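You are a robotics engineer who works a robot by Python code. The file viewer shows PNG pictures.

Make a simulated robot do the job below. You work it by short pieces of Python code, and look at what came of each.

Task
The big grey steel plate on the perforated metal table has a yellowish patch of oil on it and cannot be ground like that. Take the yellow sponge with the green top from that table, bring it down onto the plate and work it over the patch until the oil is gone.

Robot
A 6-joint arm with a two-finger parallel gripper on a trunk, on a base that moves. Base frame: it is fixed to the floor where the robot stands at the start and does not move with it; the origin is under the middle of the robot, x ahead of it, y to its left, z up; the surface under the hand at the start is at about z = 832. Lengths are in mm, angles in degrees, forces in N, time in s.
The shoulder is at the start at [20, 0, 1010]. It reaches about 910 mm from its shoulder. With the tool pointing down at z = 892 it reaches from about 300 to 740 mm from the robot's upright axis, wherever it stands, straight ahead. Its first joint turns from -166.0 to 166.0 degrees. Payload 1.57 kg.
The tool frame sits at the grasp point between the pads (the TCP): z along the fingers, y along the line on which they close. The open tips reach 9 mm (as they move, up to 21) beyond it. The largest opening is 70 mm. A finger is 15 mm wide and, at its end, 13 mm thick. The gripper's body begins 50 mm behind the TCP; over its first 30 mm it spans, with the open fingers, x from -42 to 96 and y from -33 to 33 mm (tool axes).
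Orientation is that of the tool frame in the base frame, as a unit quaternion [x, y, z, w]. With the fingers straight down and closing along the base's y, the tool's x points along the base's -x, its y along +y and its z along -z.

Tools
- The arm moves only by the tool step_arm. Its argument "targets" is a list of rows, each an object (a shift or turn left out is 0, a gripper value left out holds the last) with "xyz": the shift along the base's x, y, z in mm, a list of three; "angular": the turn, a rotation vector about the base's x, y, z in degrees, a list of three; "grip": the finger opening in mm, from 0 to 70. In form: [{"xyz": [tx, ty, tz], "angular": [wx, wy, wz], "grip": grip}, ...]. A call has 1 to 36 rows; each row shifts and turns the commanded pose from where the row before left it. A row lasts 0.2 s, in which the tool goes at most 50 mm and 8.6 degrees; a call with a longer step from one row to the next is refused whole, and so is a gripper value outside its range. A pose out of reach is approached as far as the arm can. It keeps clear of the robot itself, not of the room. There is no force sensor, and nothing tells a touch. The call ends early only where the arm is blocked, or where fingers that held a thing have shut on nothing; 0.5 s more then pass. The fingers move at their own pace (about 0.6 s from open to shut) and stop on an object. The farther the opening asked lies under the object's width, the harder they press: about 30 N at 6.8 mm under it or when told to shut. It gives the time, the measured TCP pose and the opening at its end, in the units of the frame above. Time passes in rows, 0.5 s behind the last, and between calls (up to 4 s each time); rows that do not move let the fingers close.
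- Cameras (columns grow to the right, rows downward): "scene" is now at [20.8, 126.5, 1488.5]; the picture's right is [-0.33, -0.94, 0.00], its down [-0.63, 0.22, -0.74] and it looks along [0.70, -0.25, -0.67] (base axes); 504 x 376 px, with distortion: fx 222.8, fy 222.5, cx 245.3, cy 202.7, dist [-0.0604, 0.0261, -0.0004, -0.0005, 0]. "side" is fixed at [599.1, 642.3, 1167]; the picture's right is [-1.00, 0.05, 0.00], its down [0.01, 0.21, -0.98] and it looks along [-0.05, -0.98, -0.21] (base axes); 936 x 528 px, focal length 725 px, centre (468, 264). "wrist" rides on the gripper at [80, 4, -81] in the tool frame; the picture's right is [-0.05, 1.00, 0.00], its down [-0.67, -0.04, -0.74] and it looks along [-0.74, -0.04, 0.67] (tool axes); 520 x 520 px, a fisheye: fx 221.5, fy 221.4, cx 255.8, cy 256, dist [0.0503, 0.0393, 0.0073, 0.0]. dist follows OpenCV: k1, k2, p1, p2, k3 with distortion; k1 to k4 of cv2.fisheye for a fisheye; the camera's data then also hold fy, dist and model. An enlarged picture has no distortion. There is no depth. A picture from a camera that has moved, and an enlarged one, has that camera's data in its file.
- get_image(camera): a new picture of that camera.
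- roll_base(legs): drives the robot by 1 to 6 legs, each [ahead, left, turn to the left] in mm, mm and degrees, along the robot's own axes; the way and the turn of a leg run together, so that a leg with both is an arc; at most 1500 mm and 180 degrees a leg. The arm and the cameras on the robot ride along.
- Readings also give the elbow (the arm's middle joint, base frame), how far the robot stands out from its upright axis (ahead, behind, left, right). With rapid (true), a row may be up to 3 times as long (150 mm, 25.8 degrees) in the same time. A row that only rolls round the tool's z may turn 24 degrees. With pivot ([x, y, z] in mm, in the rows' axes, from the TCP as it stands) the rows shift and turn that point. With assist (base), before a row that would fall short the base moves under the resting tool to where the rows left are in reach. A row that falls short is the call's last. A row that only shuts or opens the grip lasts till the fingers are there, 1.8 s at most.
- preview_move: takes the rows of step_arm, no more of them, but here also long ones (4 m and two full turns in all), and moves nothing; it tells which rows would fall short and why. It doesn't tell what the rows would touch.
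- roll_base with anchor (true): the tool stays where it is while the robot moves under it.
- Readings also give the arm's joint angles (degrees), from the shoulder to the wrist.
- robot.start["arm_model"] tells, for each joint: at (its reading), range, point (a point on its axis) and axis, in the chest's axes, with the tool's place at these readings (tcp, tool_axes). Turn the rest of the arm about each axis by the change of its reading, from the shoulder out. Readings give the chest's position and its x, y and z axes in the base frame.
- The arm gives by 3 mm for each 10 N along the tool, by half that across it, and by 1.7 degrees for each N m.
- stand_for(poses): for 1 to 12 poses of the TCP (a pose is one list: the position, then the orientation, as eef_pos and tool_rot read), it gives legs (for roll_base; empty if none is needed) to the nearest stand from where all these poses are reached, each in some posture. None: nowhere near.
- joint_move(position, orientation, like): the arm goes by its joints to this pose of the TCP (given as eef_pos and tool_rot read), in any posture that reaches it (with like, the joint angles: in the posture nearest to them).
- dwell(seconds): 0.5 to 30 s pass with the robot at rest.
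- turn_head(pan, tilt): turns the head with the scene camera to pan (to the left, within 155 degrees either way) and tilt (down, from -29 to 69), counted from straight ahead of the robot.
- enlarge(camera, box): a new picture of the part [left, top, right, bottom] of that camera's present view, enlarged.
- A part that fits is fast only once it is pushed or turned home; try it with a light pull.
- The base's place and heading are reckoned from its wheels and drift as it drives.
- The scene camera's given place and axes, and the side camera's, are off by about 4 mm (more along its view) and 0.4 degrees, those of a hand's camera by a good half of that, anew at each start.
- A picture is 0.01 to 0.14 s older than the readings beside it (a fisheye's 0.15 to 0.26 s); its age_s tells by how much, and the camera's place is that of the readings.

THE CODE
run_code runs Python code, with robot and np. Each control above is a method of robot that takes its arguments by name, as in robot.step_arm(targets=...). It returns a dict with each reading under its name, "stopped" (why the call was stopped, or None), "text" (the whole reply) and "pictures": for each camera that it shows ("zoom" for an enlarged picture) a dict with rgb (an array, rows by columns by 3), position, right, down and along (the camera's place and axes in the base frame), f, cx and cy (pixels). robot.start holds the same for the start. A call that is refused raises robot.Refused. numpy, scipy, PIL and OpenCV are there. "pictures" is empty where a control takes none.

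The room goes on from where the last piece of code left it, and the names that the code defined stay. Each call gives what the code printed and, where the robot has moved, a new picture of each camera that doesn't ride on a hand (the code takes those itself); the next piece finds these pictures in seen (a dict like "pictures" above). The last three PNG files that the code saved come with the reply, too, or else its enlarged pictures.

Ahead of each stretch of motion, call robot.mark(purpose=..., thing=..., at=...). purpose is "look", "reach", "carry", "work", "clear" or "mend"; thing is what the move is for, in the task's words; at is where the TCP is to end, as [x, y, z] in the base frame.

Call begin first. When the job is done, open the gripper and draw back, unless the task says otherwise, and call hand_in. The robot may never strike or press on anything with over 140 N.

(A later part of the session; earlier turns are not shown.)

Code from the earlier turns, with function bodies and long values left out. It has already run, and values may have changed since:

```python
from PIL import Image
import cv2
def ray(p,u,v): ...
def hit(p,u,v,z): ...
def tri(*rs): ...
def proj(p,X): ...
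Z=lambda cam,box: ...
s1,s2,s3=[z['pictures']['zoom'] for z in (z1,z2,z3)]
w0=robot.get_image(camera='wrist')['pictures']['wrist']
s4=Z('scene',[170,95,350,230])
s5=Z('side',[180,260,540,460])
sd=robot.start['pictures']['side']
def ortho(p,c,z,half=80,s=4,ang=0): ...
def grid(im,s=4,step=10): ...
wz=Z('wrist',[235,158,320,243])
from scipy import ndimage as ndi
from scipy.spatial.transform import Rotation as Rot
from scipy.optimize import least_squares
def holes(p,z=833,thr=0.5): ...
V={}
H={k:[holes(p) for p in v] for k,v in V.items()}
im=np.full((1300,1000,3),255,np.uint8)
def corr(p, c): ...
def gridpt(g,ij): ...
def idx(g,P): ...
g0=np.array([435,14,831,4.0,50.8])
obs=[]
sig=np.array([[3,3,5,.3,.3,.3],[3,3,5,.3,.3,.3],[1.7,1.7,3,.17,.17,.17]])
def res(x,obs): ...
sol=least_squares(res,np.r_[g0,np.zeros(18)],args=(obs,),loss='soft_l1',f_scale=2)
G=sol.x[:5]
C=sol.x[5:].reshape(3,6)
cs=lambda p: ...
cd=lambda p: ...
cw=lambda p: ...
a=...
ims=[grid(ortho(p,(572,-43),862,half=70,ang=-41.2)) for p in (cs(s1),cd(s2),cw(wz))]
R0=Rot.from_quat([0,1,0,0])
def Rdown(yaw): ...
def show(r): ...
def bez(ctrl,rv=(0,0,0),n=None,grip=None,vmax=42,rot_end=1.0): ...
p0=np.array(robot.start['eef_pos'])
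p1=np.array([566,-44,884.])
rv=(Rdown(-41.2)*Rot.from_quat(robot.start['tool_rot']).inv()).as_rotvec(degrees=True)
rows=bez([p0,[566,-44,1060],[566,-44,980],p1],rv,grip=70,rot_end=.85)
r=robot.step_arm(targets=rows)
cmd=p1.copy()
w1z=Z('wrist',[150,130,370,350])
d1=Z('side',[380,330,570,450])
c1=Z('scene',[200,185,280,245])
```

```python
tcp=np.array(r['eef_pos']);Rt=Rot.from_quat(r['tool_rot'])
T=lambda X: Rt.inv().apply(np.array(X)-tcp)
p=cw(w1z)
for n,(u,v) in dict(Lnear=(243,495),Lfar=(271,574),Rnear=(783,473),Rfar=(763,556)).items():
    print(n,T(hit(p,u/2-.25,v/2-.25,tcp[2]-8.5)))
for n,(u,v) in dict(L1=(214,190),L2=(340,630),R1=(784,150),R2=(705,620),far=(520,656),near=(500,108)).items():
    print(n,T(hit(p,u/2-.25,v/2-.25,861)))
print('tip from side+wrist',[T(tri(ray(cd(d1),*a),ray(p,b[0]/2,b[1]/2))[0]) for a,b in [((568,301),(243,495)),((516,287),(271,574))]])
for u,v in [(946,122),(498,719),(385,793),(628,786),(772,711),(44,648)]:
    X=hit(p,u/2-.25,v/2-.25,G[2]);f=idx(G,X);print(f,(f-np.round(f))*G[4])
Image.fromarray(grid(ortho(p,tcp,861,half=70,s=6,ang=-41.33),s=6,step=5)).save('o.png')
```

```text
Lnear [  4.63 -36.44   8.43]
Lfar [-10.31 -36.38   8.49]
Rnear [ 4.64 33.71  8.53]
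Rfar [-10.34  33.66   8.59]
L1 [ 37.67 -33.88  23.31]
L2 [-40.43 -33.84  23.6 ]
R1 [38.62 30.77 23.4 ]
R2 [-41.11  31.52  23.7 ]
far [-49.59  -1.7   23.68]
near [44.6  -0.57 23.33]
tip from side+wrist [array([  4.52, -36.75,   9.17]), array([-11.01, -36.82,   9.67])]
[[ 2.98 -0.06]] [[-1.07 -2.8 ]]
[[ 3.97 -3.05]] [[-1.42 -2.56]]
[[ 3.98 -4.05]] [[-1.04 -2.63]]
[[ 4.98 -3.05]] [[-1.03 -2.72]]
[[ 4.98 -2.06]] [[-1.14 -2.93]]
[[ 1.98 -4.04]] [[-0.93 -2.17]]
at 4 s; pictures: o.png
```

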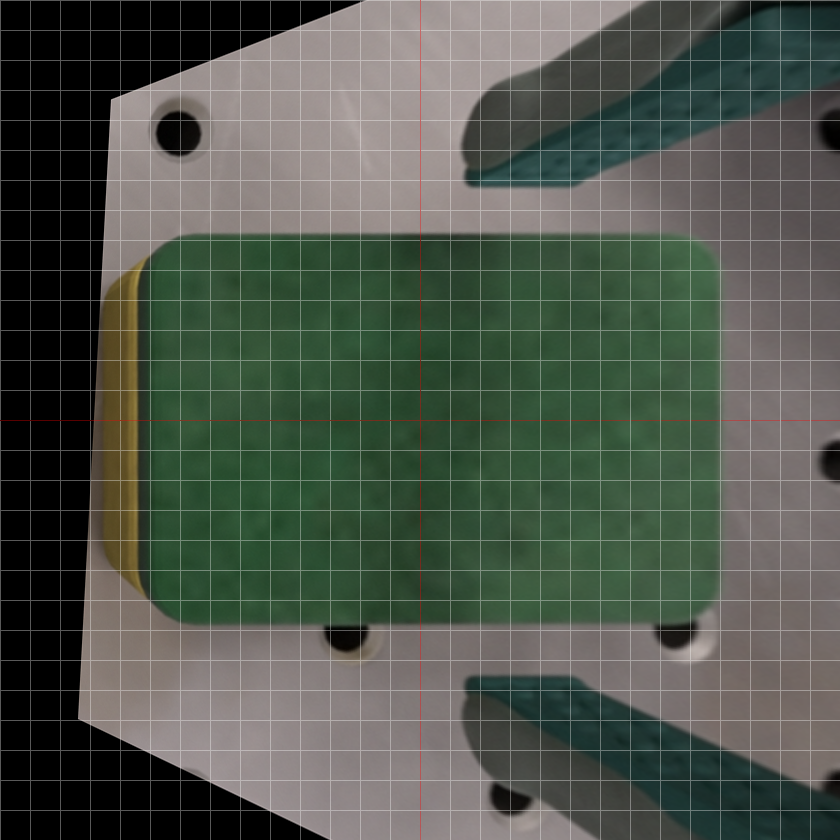

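```python
robot.mark(purpose='reach',thing='yellow sponge with the green top',at=[565,-44.5,852])
rows=bez([[0,0,0],[0,0,-32]],n=5)+[{},{'grip':54}]
r=robot.step_arm(targets=rows);show(r);cmd[2]-=32
rg=r
w2z=Z('wrist',[150,130,370,350])
Image.fromarray(w2z['rgb']).resize((1040,1040),Image.LANCZOS).save('w1.png')
d2=Z('side',[380,350,570,470]);Image.fromarray(d2['rgb']).save('d1.png')
c2=Z('scene',[200,185,280,245]);Image.fromarray(c2['rgb']).resize((1008,752),Image.LANCZOS).save('c1.png')
```

```text
stopped None
time_s 5.8
eef_pos [564.8, -43.6, 854.7]
tool_rot [0.353, 0.936, 0.0, 0.002]
gripper_width 55.1
joint angles [4.6, 39.3, 0.0, 94.2, -0.2, 46.4, 36.8]
robot x, y, heading [-2.1, 1.5, 0.0]
stands out [614.0, 324.0, 290.0, 285.0]
tilt,yaw [  0.08  -0.21 -41.33]
at 6 s; pictures: scene, side, w1.png, d1.png, c1.png
```

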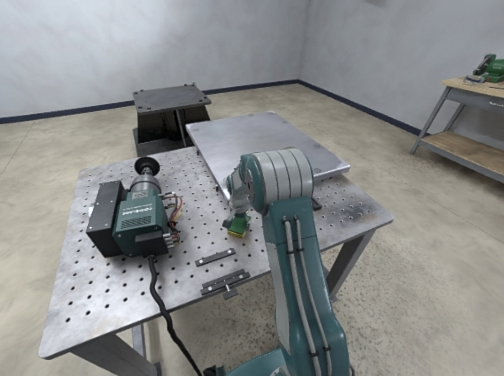

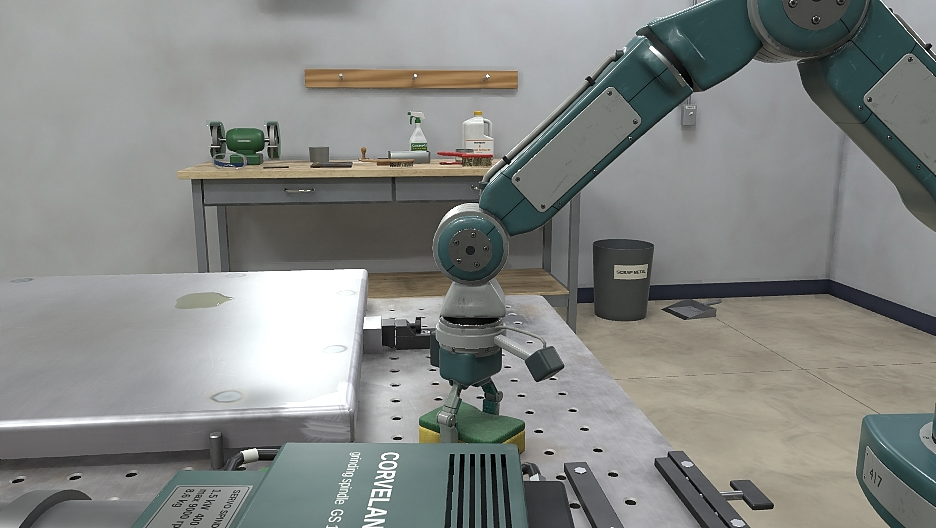

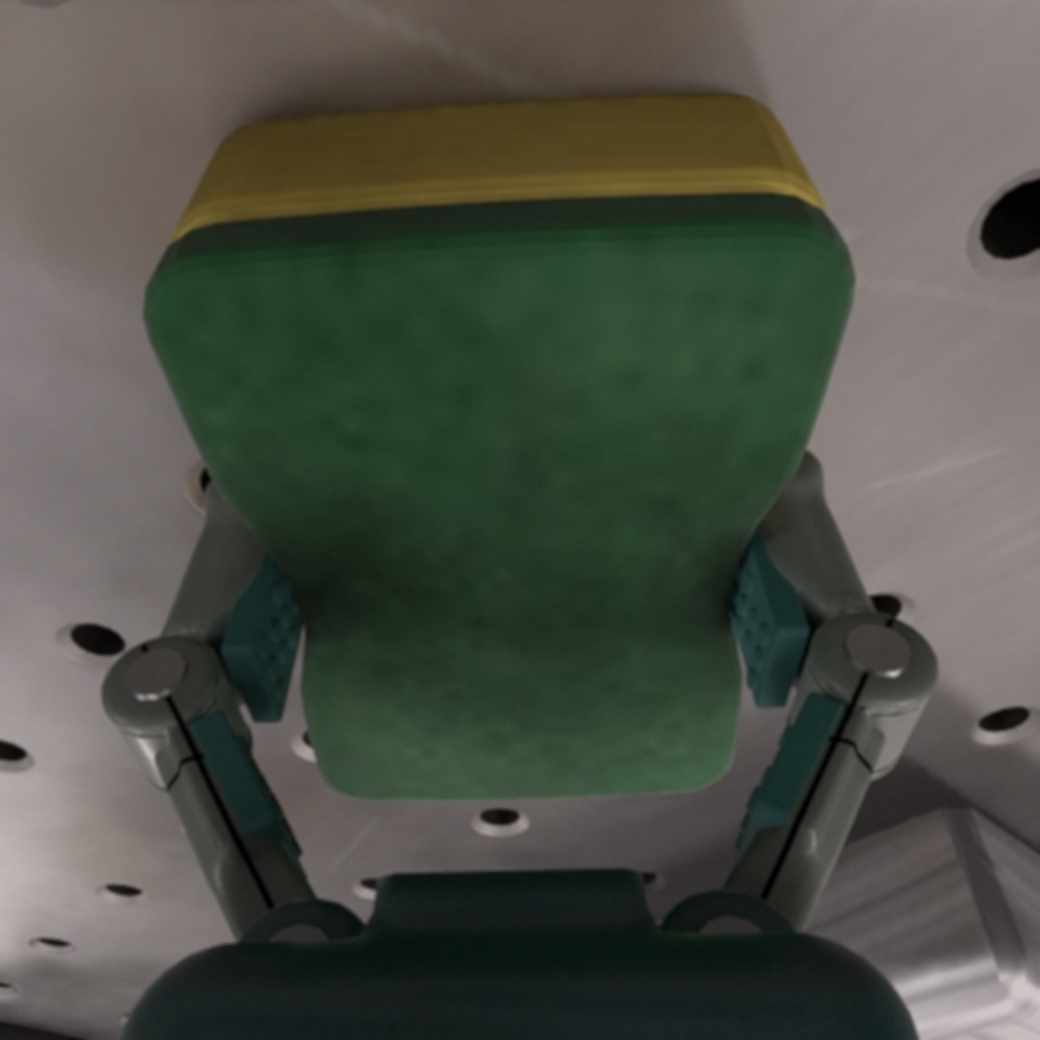

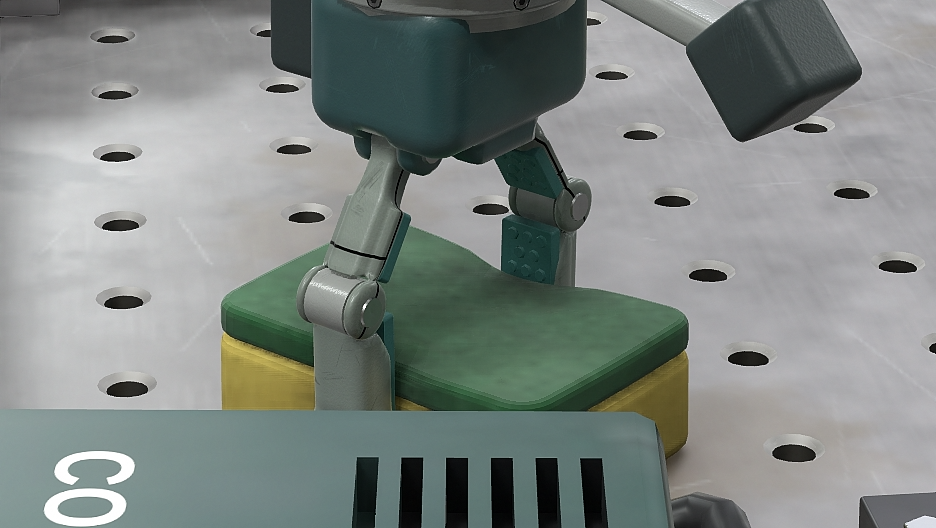

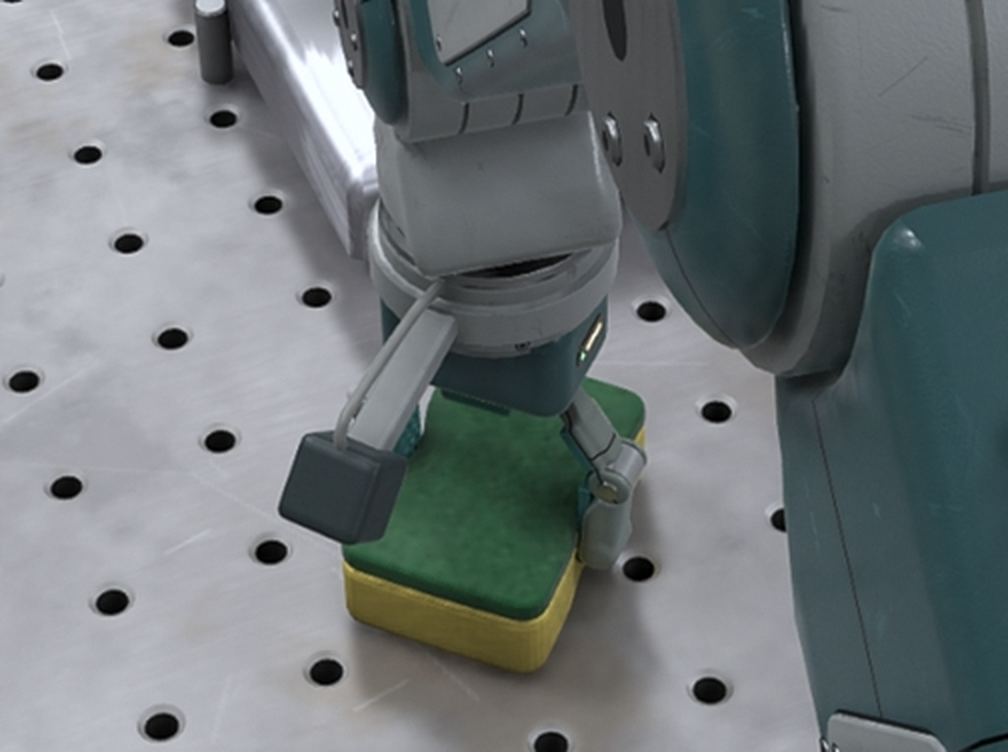

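```python
sc2=seen['scene']
print('table corner',hit(cs(sc2),395,219,832),hit(cd(sd),541,295,832),'plate',hit(cs(sc2),350,166,882),hit(cs(sc2),273,111,882))
robot.mark(purpose='carry',thing='yellow sponge with the green top',at=[565,-44,985])
rows=bez([[0,0,0],[0,0,133]],n=10)
e=np.linspace(0,1,9);e=np.diff(3*e**2-2*e**3)
for i,k in enumerate(e): rows[i+2]['angular']=[0,0,41.2*k]
rows[0]['grip']=50
r=robot.step_arm(targets=rows);show(r);cmd[2]+=133
w3z=Z('wrist',[150,130,370,350])
Image.fromarray(w3z['rgb']).resize((1040,1040),Image.LANCZOS).save('w1.png')
c3=Z('scene',[240,100,400,220]);Image.fromarray(c3['rgb']).resize((1008,752),Image.LANCZOS).save('c1.png')
Image.fromarray(grid(ortho(cd(s3),(953,-455),882.5,half=90,s=4,ang=0))).save('o.png')
```

```text
table corner [ 398.28 -664.36  832.  ] [ 404.62 -668.69  832.  ] plate [ 729.07 -680.18  882.  ] [1533.98 -627.53  882.  ]
stopped None
time_s 8.1
eef_pos [565.2, -44.4, 986.0]
tool_rot [0.0, 1.0, -0.002, 0.001]
gripper_width 51.2
joint angles [4.6, 29.1, 0.0, 88.1, -0.3, 62.7, -4.5]
robot x, y, heading [-2.1, 1.5, 0.0]
stands out [610.0, 325.0, 290.0, 285.0]
tilt,yaw [-0.23 -0.11  0.  ]
at 8 s; pictures: scene, side, w1.png, c1.png, o.png
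```

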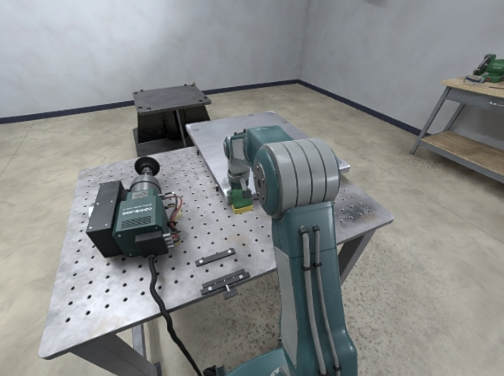

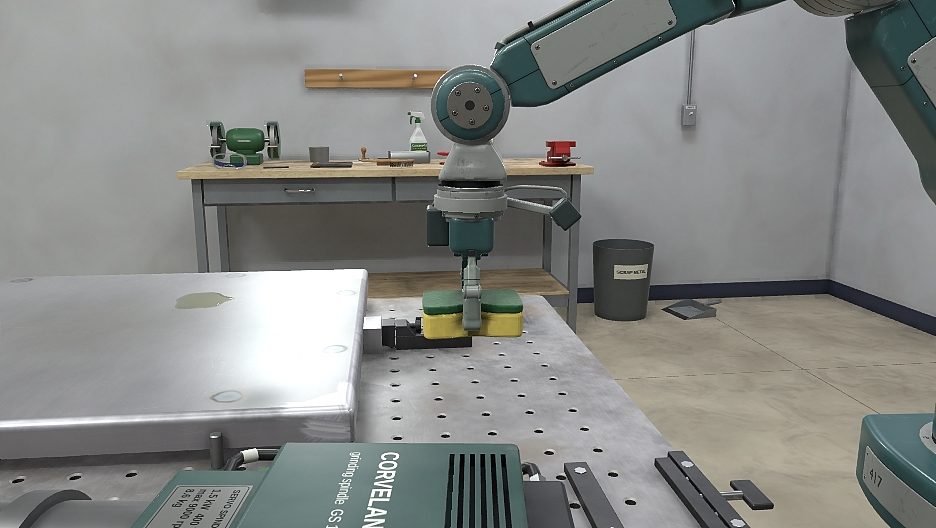

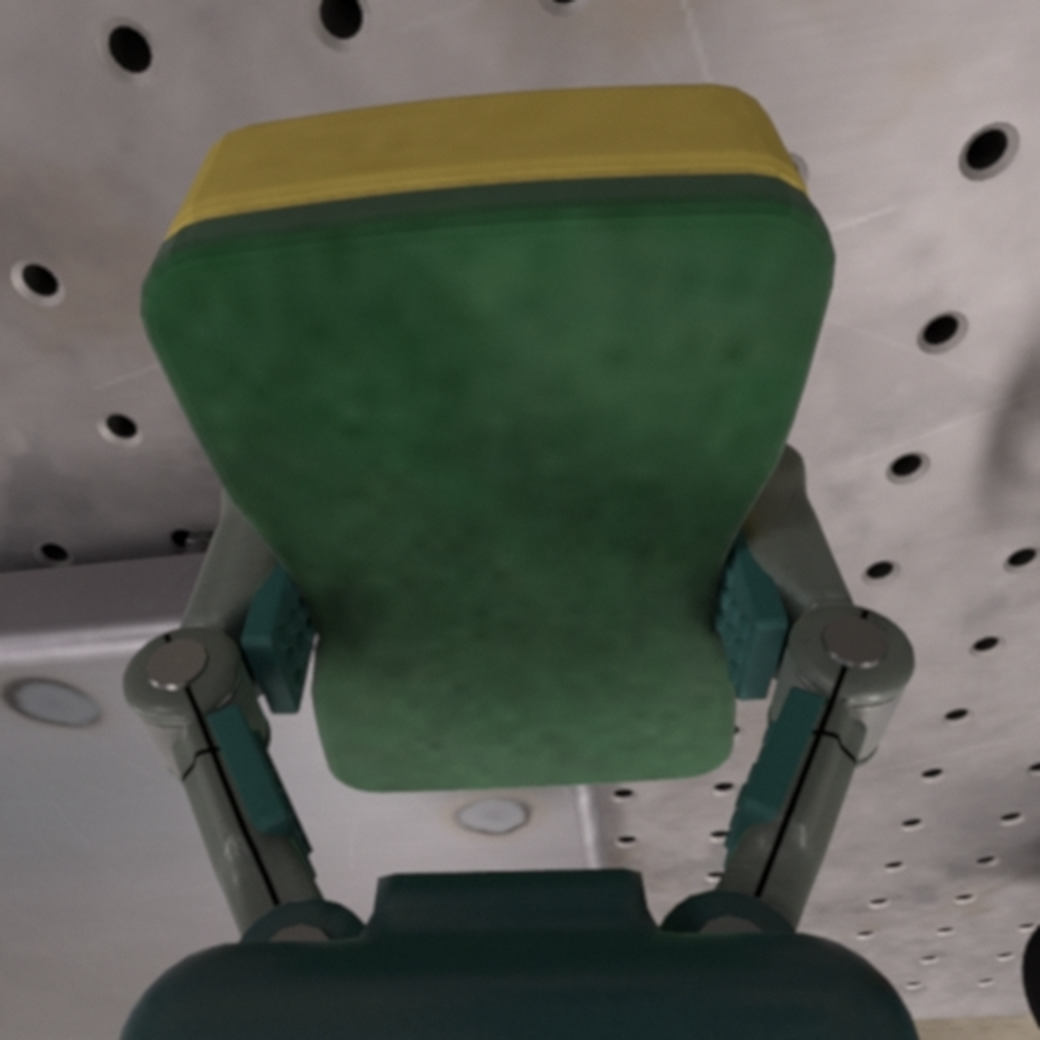

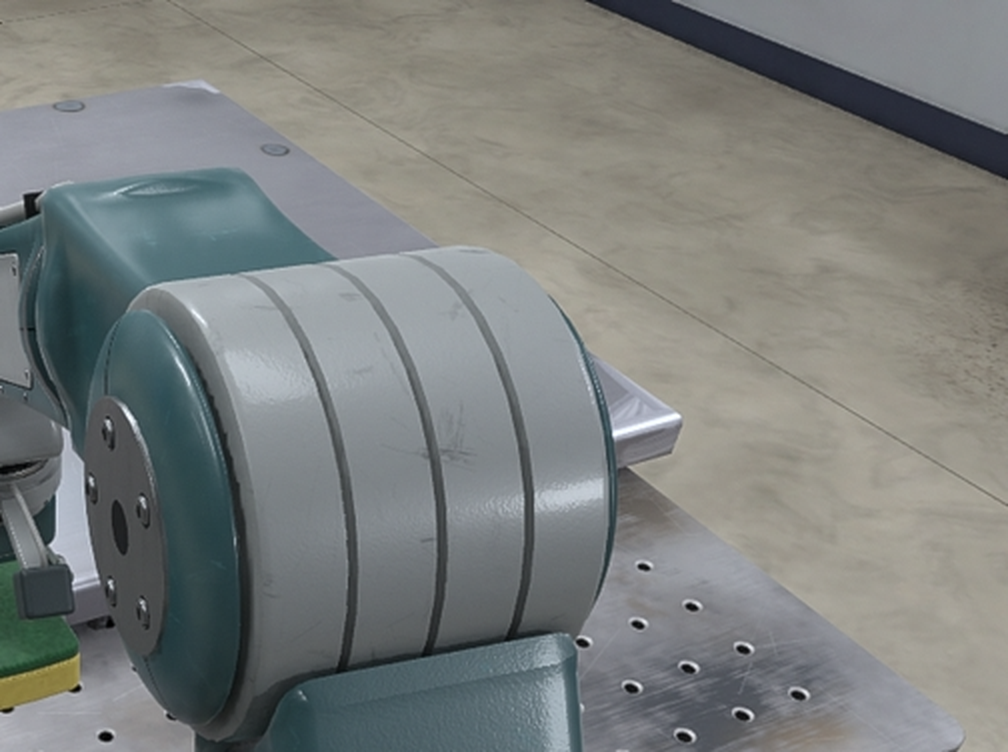

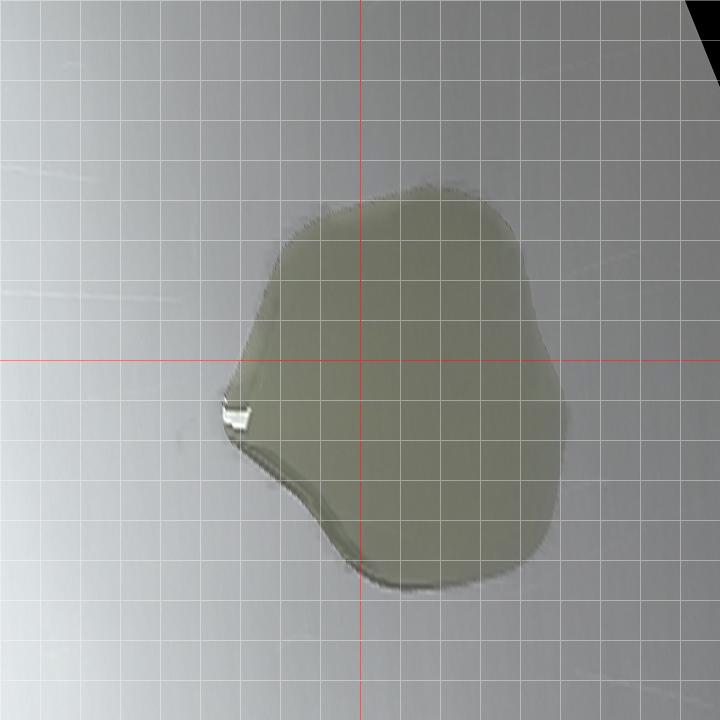

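```python
d3=Z('side',[395,265,551,353]);Image.fromarray(d3['rgb']).save('d1.png');r3=r
print('foot',hit(cs(a),397,192,0) if isinstance(a,dict) else None)
robot.mark(purpose='carry',thing='yellow sponge with the green top',at=[842,-470,986])
r=robot.roll_base(legs=[[0,-668,0],[0,-405*np.radians(94),94],[0,-405,0]]);show(r);print(r['text'])
w4=robot.get_image(camera='wrist')['pictures']['wrist']
Image.fromarray(w4['rgb']).resize((1040,1040),Image.LANCZOS).save('w1.png')
```

```text
foot None
stopped None
time_s 17.7
eef_pos [878.6, -506.2, 985.0]
tool_rot [0.72, -0.694, -0.002, 0.0]
gripper_width 51.2
joint angles [4.4, 29.0, 0.0, 88.2, -0.1, 62.6, -4.3]
robot x, y, heading [856.3, -1070.0, 92.1]
stands out [610.0, 364.0, 333.0, 336.0]
tilt,yaw [ 0.16 -0.17 92.11]
time_s: 17.7
eef_pos: [878.6, -506.2, 985.0]
tool_rot: [0.72, -0.694, -0.002, 0.0]
gripper_width: 51.2
joint angles: [4.4, 29.0, 0.0, 88.2, -0.1, 62.6, -4.3]
elbow: [861.8, -844.8, 1306.4]
robot x, y, heading: [856.3, -1070.0, 92.1]
stands out: [610.0, 364.0, 333.0, 336.0]
chest position: [859.2, -1069.9, 1009.9]
chest axes: [[-0.0395, 0.9992, -0.0015], [-0.9992, -0.0395, 0.0041], [0.0041, 0.0016, 1.0]]
head pan, tilt: [-19.4, 42.2]
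cut short: leg 2
at 18 s; pictures: scene, side, d1.png, w1.png
```

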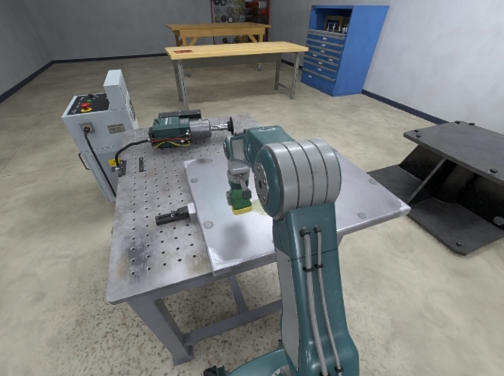

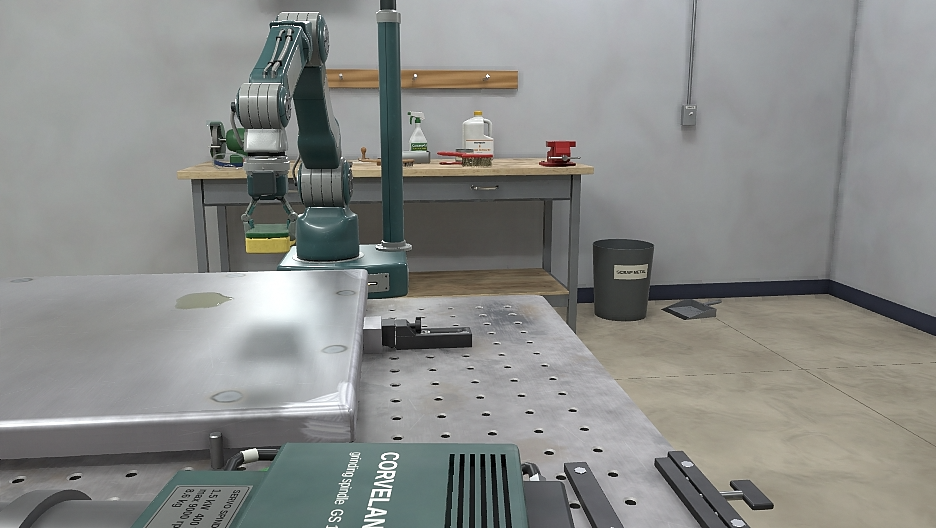

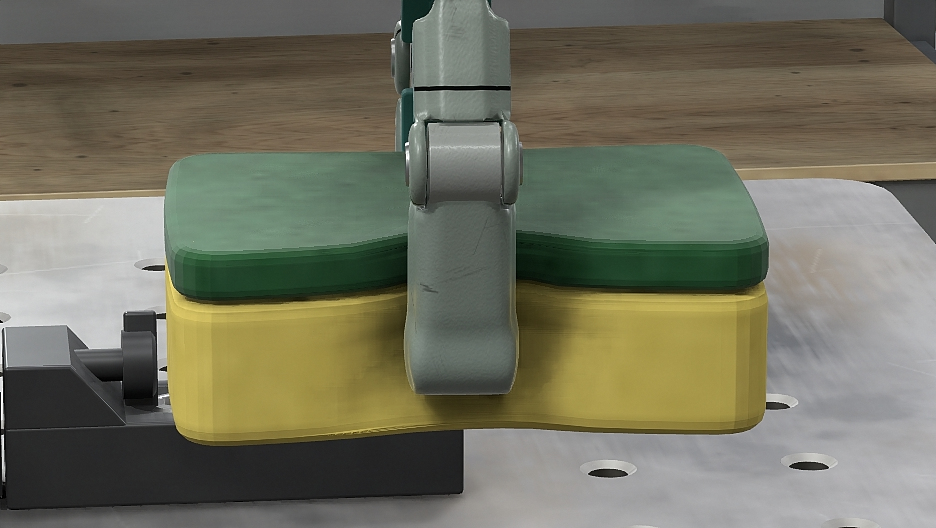

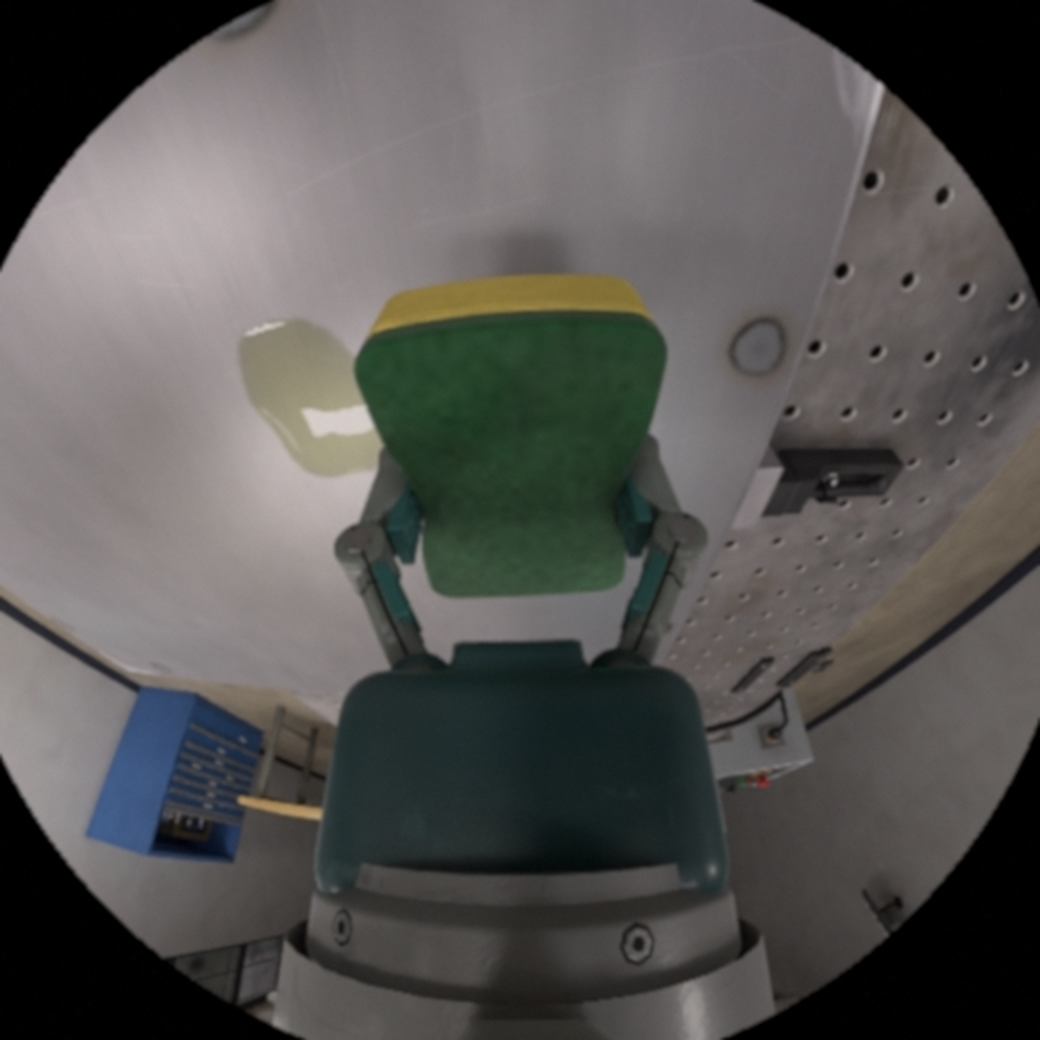

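```python
r4=r;tcp=np.array(r['eef_pos'])
df=cv2.absdiff(seen['side']['rgb'],sd['rgb']);Image.fromarray(np.clip(df*3.,0,255).astype(np.uint8)).save('df.png')
# held sponge, from the side picture before the drive
t3=np.array(r3['eef_pos'])
def hity(p,u,v,y):
    o,d=ray(p,u,v);return o+d*(y-o[1])/d[1]
for n,u,v,dy in [('bl',215,445,32),('br',720,434,32),('bm',465,429,25),('tip',465,394,34),('tl',215,252,32),('tr',720,243,32)]:
    print(n,hity(cd(d3),u,v,t3[1]+1+dy)-t3)
# drift from the holes
VW=[Z('wrist',[390,70,520,220])];VS=[Z('scene',[105,200,215,290]),Z('scene',[120,140,210,207])]
for nm,ps,cf in (('w',VW,cw),('s',VS,cs)):
    for p in ps:
        h=holes(cf(p),z=G[2])
        if len(h)==0: continue
        f=idx(G,h[:,2:4]);ij=np.round(f);ok=np.abs((f-ij)-np.median(f-ij,0)).max(1)<.15
        def rr(x):
            g=np.array([x[0],x[1],x[2],x[3],G[4]]);return (proj(cf(p),gridpt(g,ij[ok]))-h[ok,:2]).ravel()
        s=least_squares(rr,G[:4],loss='soft_l1');g=np.r_[s.x,G[4]]
        print(nm,ok.sum(),g,np.std(s.fun),'patch centre now',gridpt(g,idx(G,[[962,-462]])))
print('ring C',hit(cw(w4),379,173.5,882.5),hit(cd(s5),431,90,882.5))
d4=Z('side',[160,200,340,320]);Image.fromarray(d4['rgb']).save('d1.png')
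Image.fromarray(np.hstack([grid(ortho(cw(w4),(953,-455),882.5,half=90,s=4)),grid(ortho(cs(Z('scene',[220,180,290,232])),(953,-455),882.5,half=90,s=4))])).save('o.png')
```

```text
bl [ 40.62  33.   -26.66]
br [-38.97  33.   -25.93]
bm [  0.96  26.   -26.79]
tip [  1.43  35.   -18.21]
tl [40.31 33.    4.7 ]
tr [-38.54  33.     5.25]
w 6 [457.44  21.14 829.5    2.54  50.82] 0.09842386459342262 patch centre now [[ 974.37 -467.05  829.5 ]]
s 31 [459.98  18.32 829.57   2.59  50.82] 0.08632461628185399 patch centre now [[ 977.29 -469.46  829.57]]
s 41 [409.37  15.88 829.91   2.62  50.82] 0.12832829986159558 patch centre now [[ 926.94 -471.63  829.91]]
ring C [ 755.89 -498.82  882.5 ] [ 746.44 -498.05  882.5 ]
at 18 s; pictures: df.png, d1.png, o.png
```

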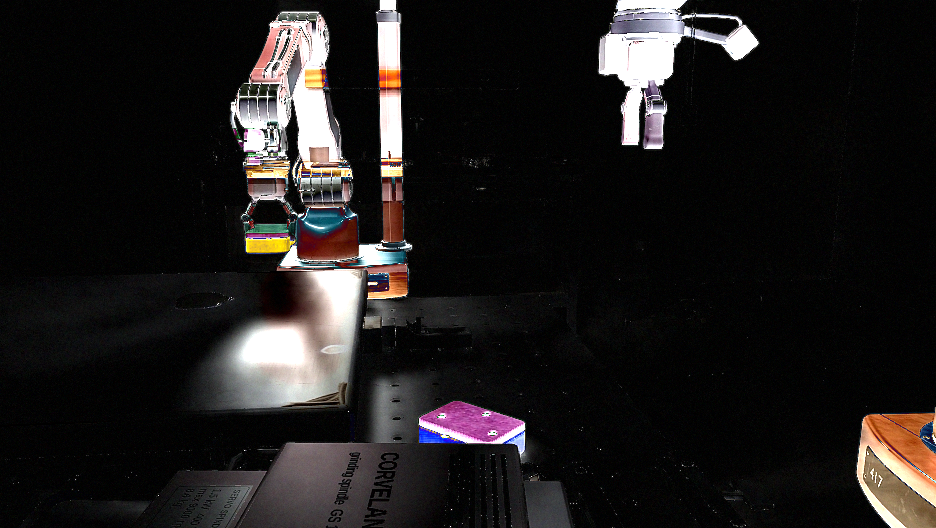

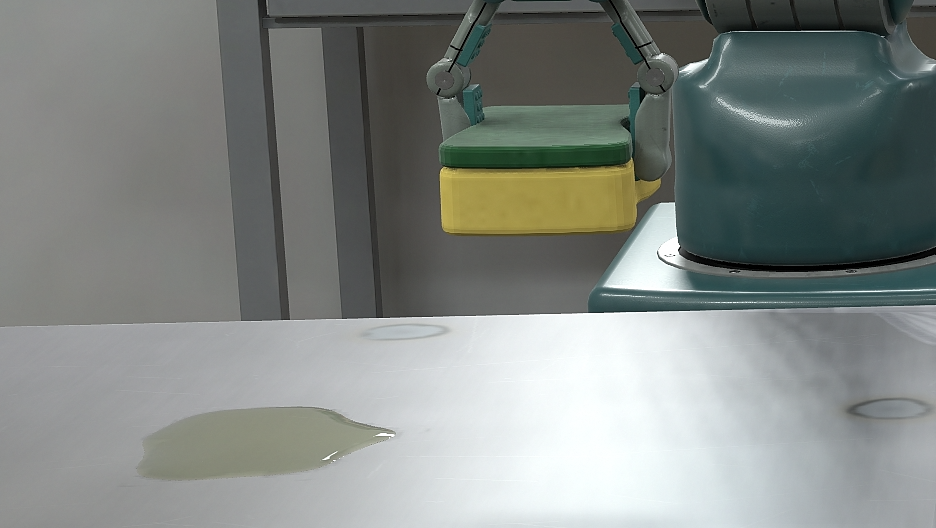

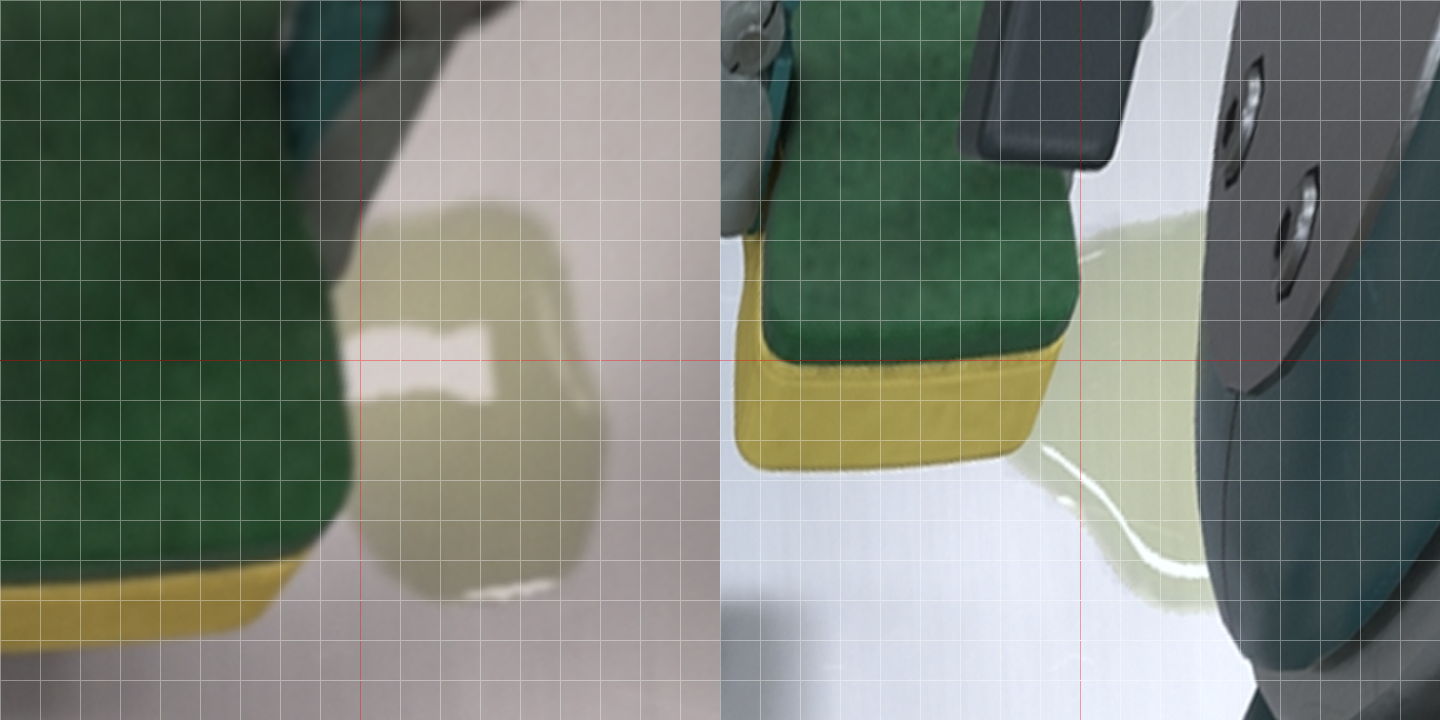

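```python
p1=np.array([915,-490,904.5])
robot.mark(purpose='carry',thing='yellow sponge with the green top',at=p1.tolist())
rows=bez([tcp,[915,-490,965],[915,-490,940],p1],n=9)
r=robot.step_arm(targets=rows);show(r);cmd=p1.copy()
d5=Z('side',[150,245,306,333]);Image.fromarray(d5['rgb']).save('d1.png')
w5z=Z('wrist',[150,130,370,350]);Image.fromarray(w5z['rgb']).resize((1040,1040),Image.LANCZOS).save('w1.png')
```

```text
stopped None
time_s 20.3
eef_pos [912.3, -490.1, 906.8]
tool_rot [0.72, -0.694, -0.001, -0.001]
gripper_width 52.1
joint angles [8.3, 37.2, 0.0, 88.0, 0.1, 54.5, -8.3]
robot x, y, heading [855.8, -1070.0, 92.1]
stands out [629.0, 363.0, 333.0, 336.0]
tilt,yaw [-0.   -0.16 92.11]
at 20 s; pictures: scene, side, d1.png, w1.png
```

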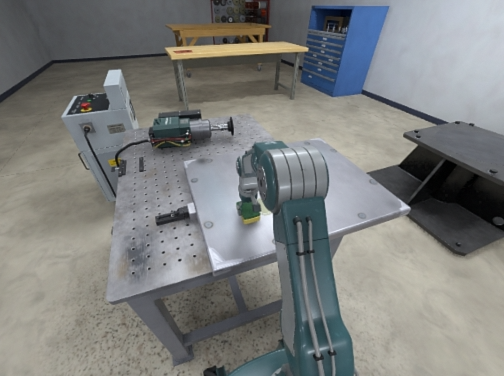

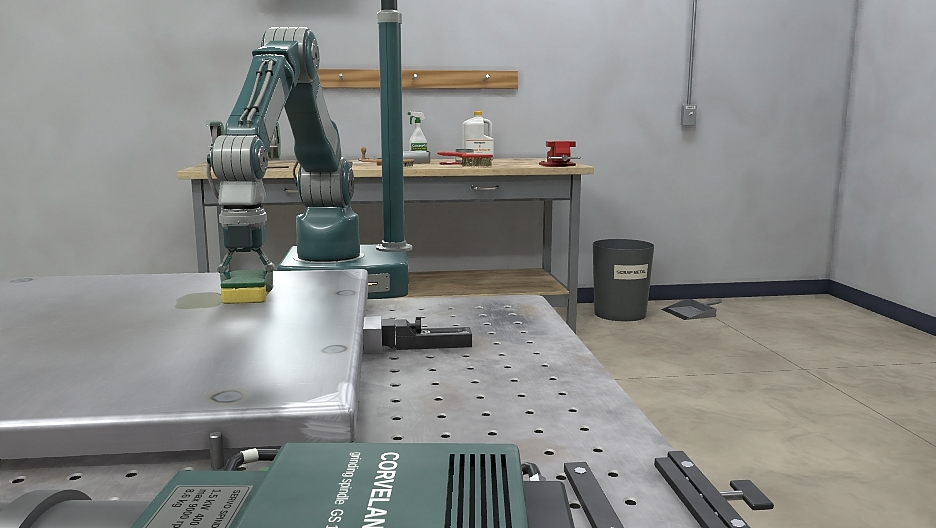

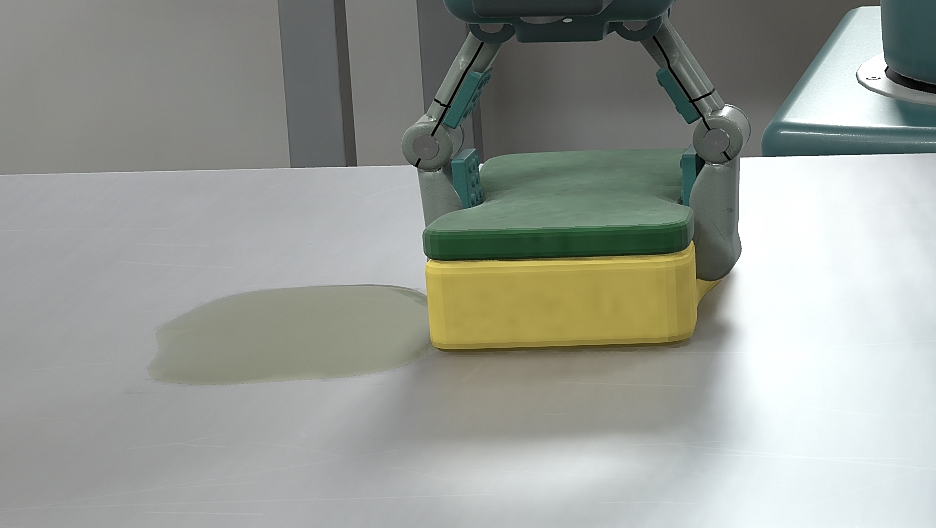

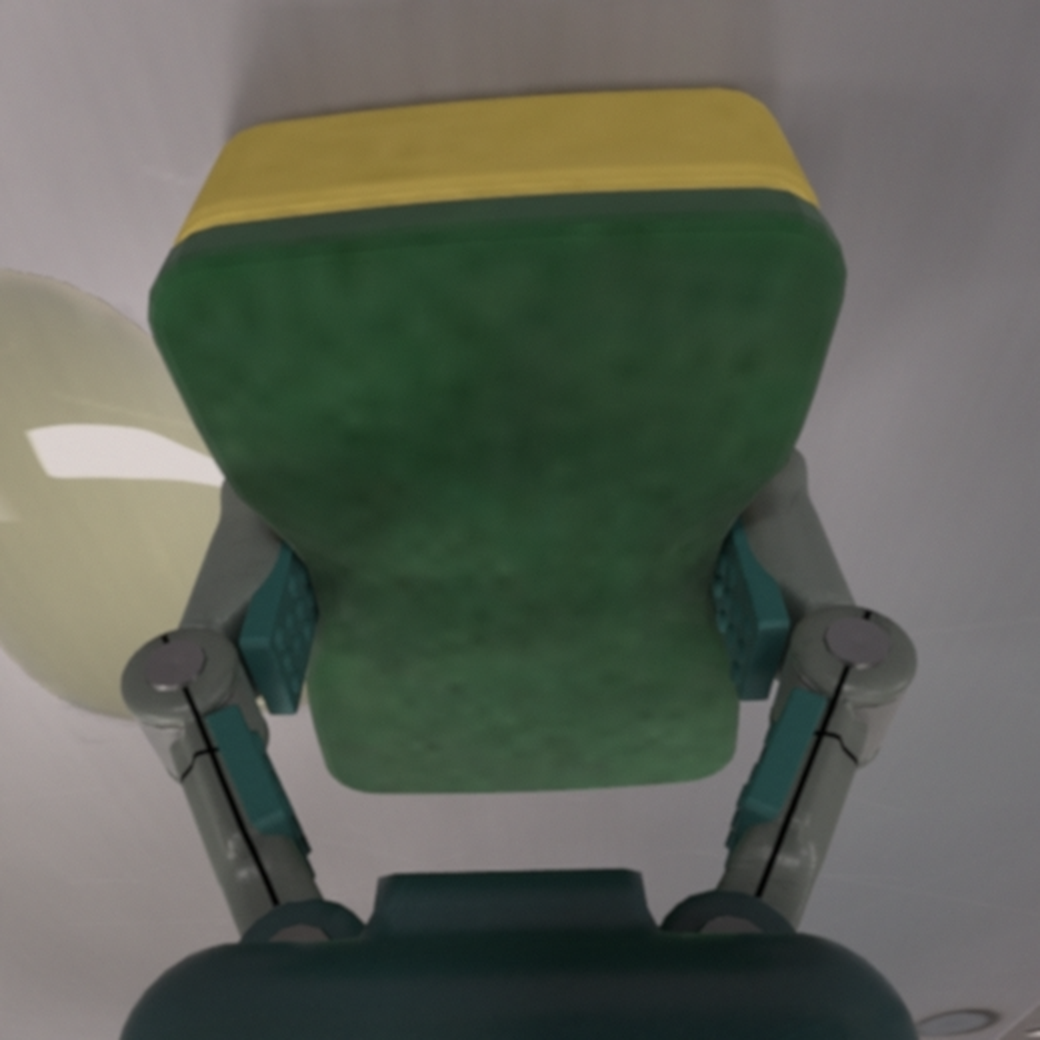

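```python
def path(pts,step=22,rad=22):
    pts=[np.array(p,float) for p in pts];B=[pts[0]]
    for a,b,c in zip(pts,pts[1:],pts[2:]):
        k=min(rad,np.linalg.norm(a-b)/2,np.linalg.norm(c-b)/2)
        q0=b+(a-b)/np.linalg.norm(a-b)*k;q1=b+(c-b)/np.linalg.norm(c-b)*k
        for t in np.linspace(0,1,12): B.append((1-t)**2*q0+2*t*(1-t)*b+t*t*q1)
    B.append(pts[-1]);B=np.array(B)
    s=np.r_[0,np.cumsum(np.linalg.norm(np.diff(B,axis=0),axis=1))]
    n=int(np.ceil(s[-1]/step))+2;w=np.ones(n);w[[0,-1]]=.35;w[[1,-2]]=.75
    e=np.r_[0,np.cumsum(w)]/w.sum()*s[-1]
    P=np.stack([np.interp(e,s,B[:,k]) for k in range(3)],1)
    return [{'xyz':d.tolist()} for d in np.diff(P,axis=0)]
zw=902.5
pts=[cmd,[930,-490,zw],[1035,-487,zw],[1033,-441,zw],[900,-446,zw]]
rows=path(pts);print(len(rows),robot.preview_move(targets=rows)['text'])
robot.mark(purpose='work',thing='patch of oil on the steel plate',at=pts[-1])
r=robot.step_arm(targets=rows);show(r);cmd=np.array(pts[-1],float)
def look():
    global dz,wf
    dz=Z('side',[140,255,296,343]);Image.fromarray(dz['rgb']).save('d1.png')
    wf=robot.get_image(camera='wrist')['pictures']['wrist'];Image.fromarray(wf['rgb']).resize((1040,1040),Image.LANCZOS).save('w1.png')
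look()
```

```text
15 every row is in reach
stopped None
time_s 23.7
eef_pos [897.2, -445.1, 906.1]
tool_rot [0.72, -0.694, 0.0, -0.005]
gripper_width 52.1
joint angles [6.5, 43.8, 0.0, 76.3, -0.2, 59.5, -6.4]
robot x, y, heading [855.8, -1070.0, 92.1]
stands out [672.0, 363.0, 333.0, 336.0]
tilt,yaw [-0.41 -0.4  92.11]
at 24 s; pictures: scene, side, d1.png, w1.png
```

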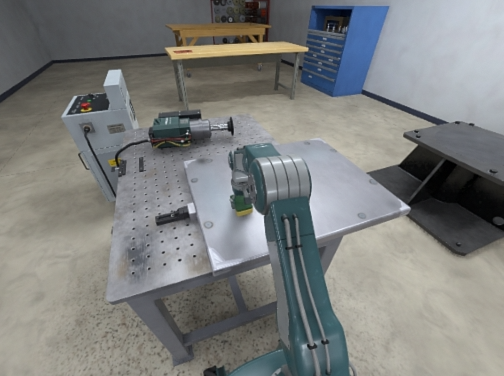

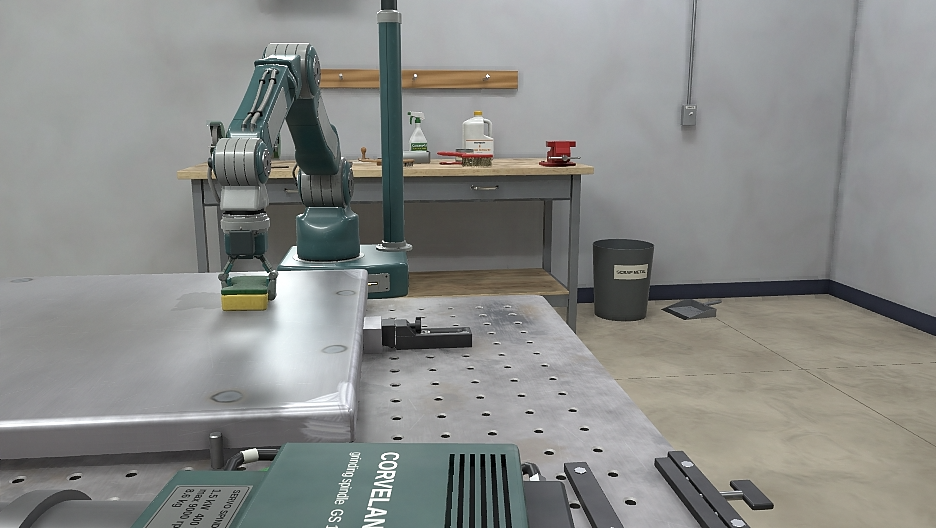

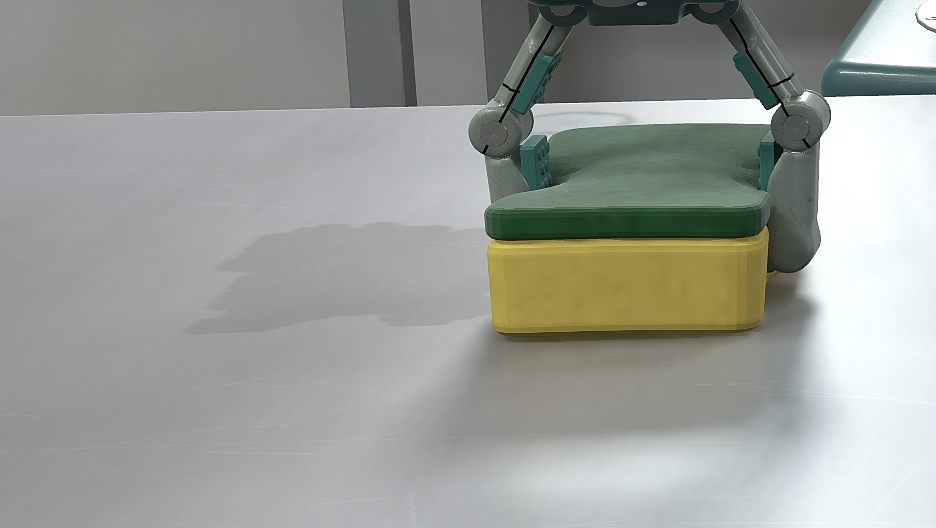

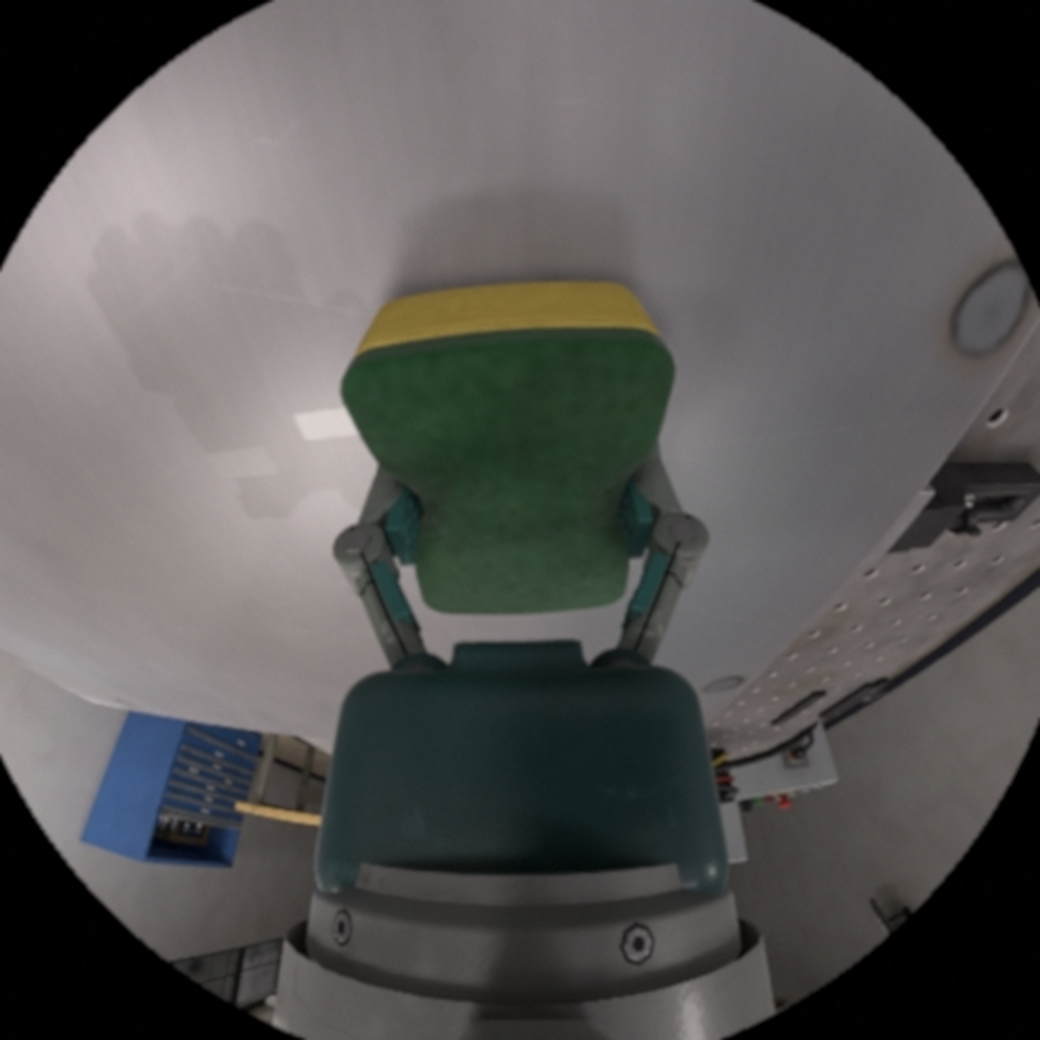

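```python
Gn=np.array([457.44,21.14,829.5,2.54,G[4]])
def drift(p):
    # the fixed camera, in the frame reckoned after the drive
    q=dict(cd(p));Rz=Rot.from_euler('z',Gn[3]-G[3],degrees=True)
    q['position']=Rz.apply(q['position']-G[:3])+Gn[:3]
    for k in ('right','down','along'): q[k]=Rz.apply(q[k].copy())
    return q
def enh(im,k=8,s=45):
    g=cv2.GaussianBlur(cv2.cvtColor(im,cv2.COLOR_RGB2GRAY).astype(np.float32),(0,0),1.2)
    b=cv2.GaussianBlur(g,(0,0),s/3)
    return cv2.cvtColor(np.clip(128+k*(g-b),0,255).astype(np.uint8),cv2.COLOR_GRAY2RGB)
def maps():
    o1=ortho(drift(dz),(970,-465),882.5,half=110,s=3);o2=ortho(cw(wf),(970,-465),882.5,half=110,s=3)
    Image.fromarray(np.vstack([np.hstack([grid(o1,3,20),grid(o2,3,20)]),np.hstack([enh(o1),enh(o2)])])).save('o.png')
maps()
w6z=Z('wrist',[150,130,370,350]);Image.fromarray(w6z['rgb']).resize((1040,1040),Image.LANCZOS).save('w1.png')
c6=Z('scene',[205,172,285,232]);Image.fromarray(c6['rgb']).resize((1008,752),Image.LANCZOS).save('c1.png')
```

```text
at 24 s; pictures: o.png, w1.png, c1.png
```

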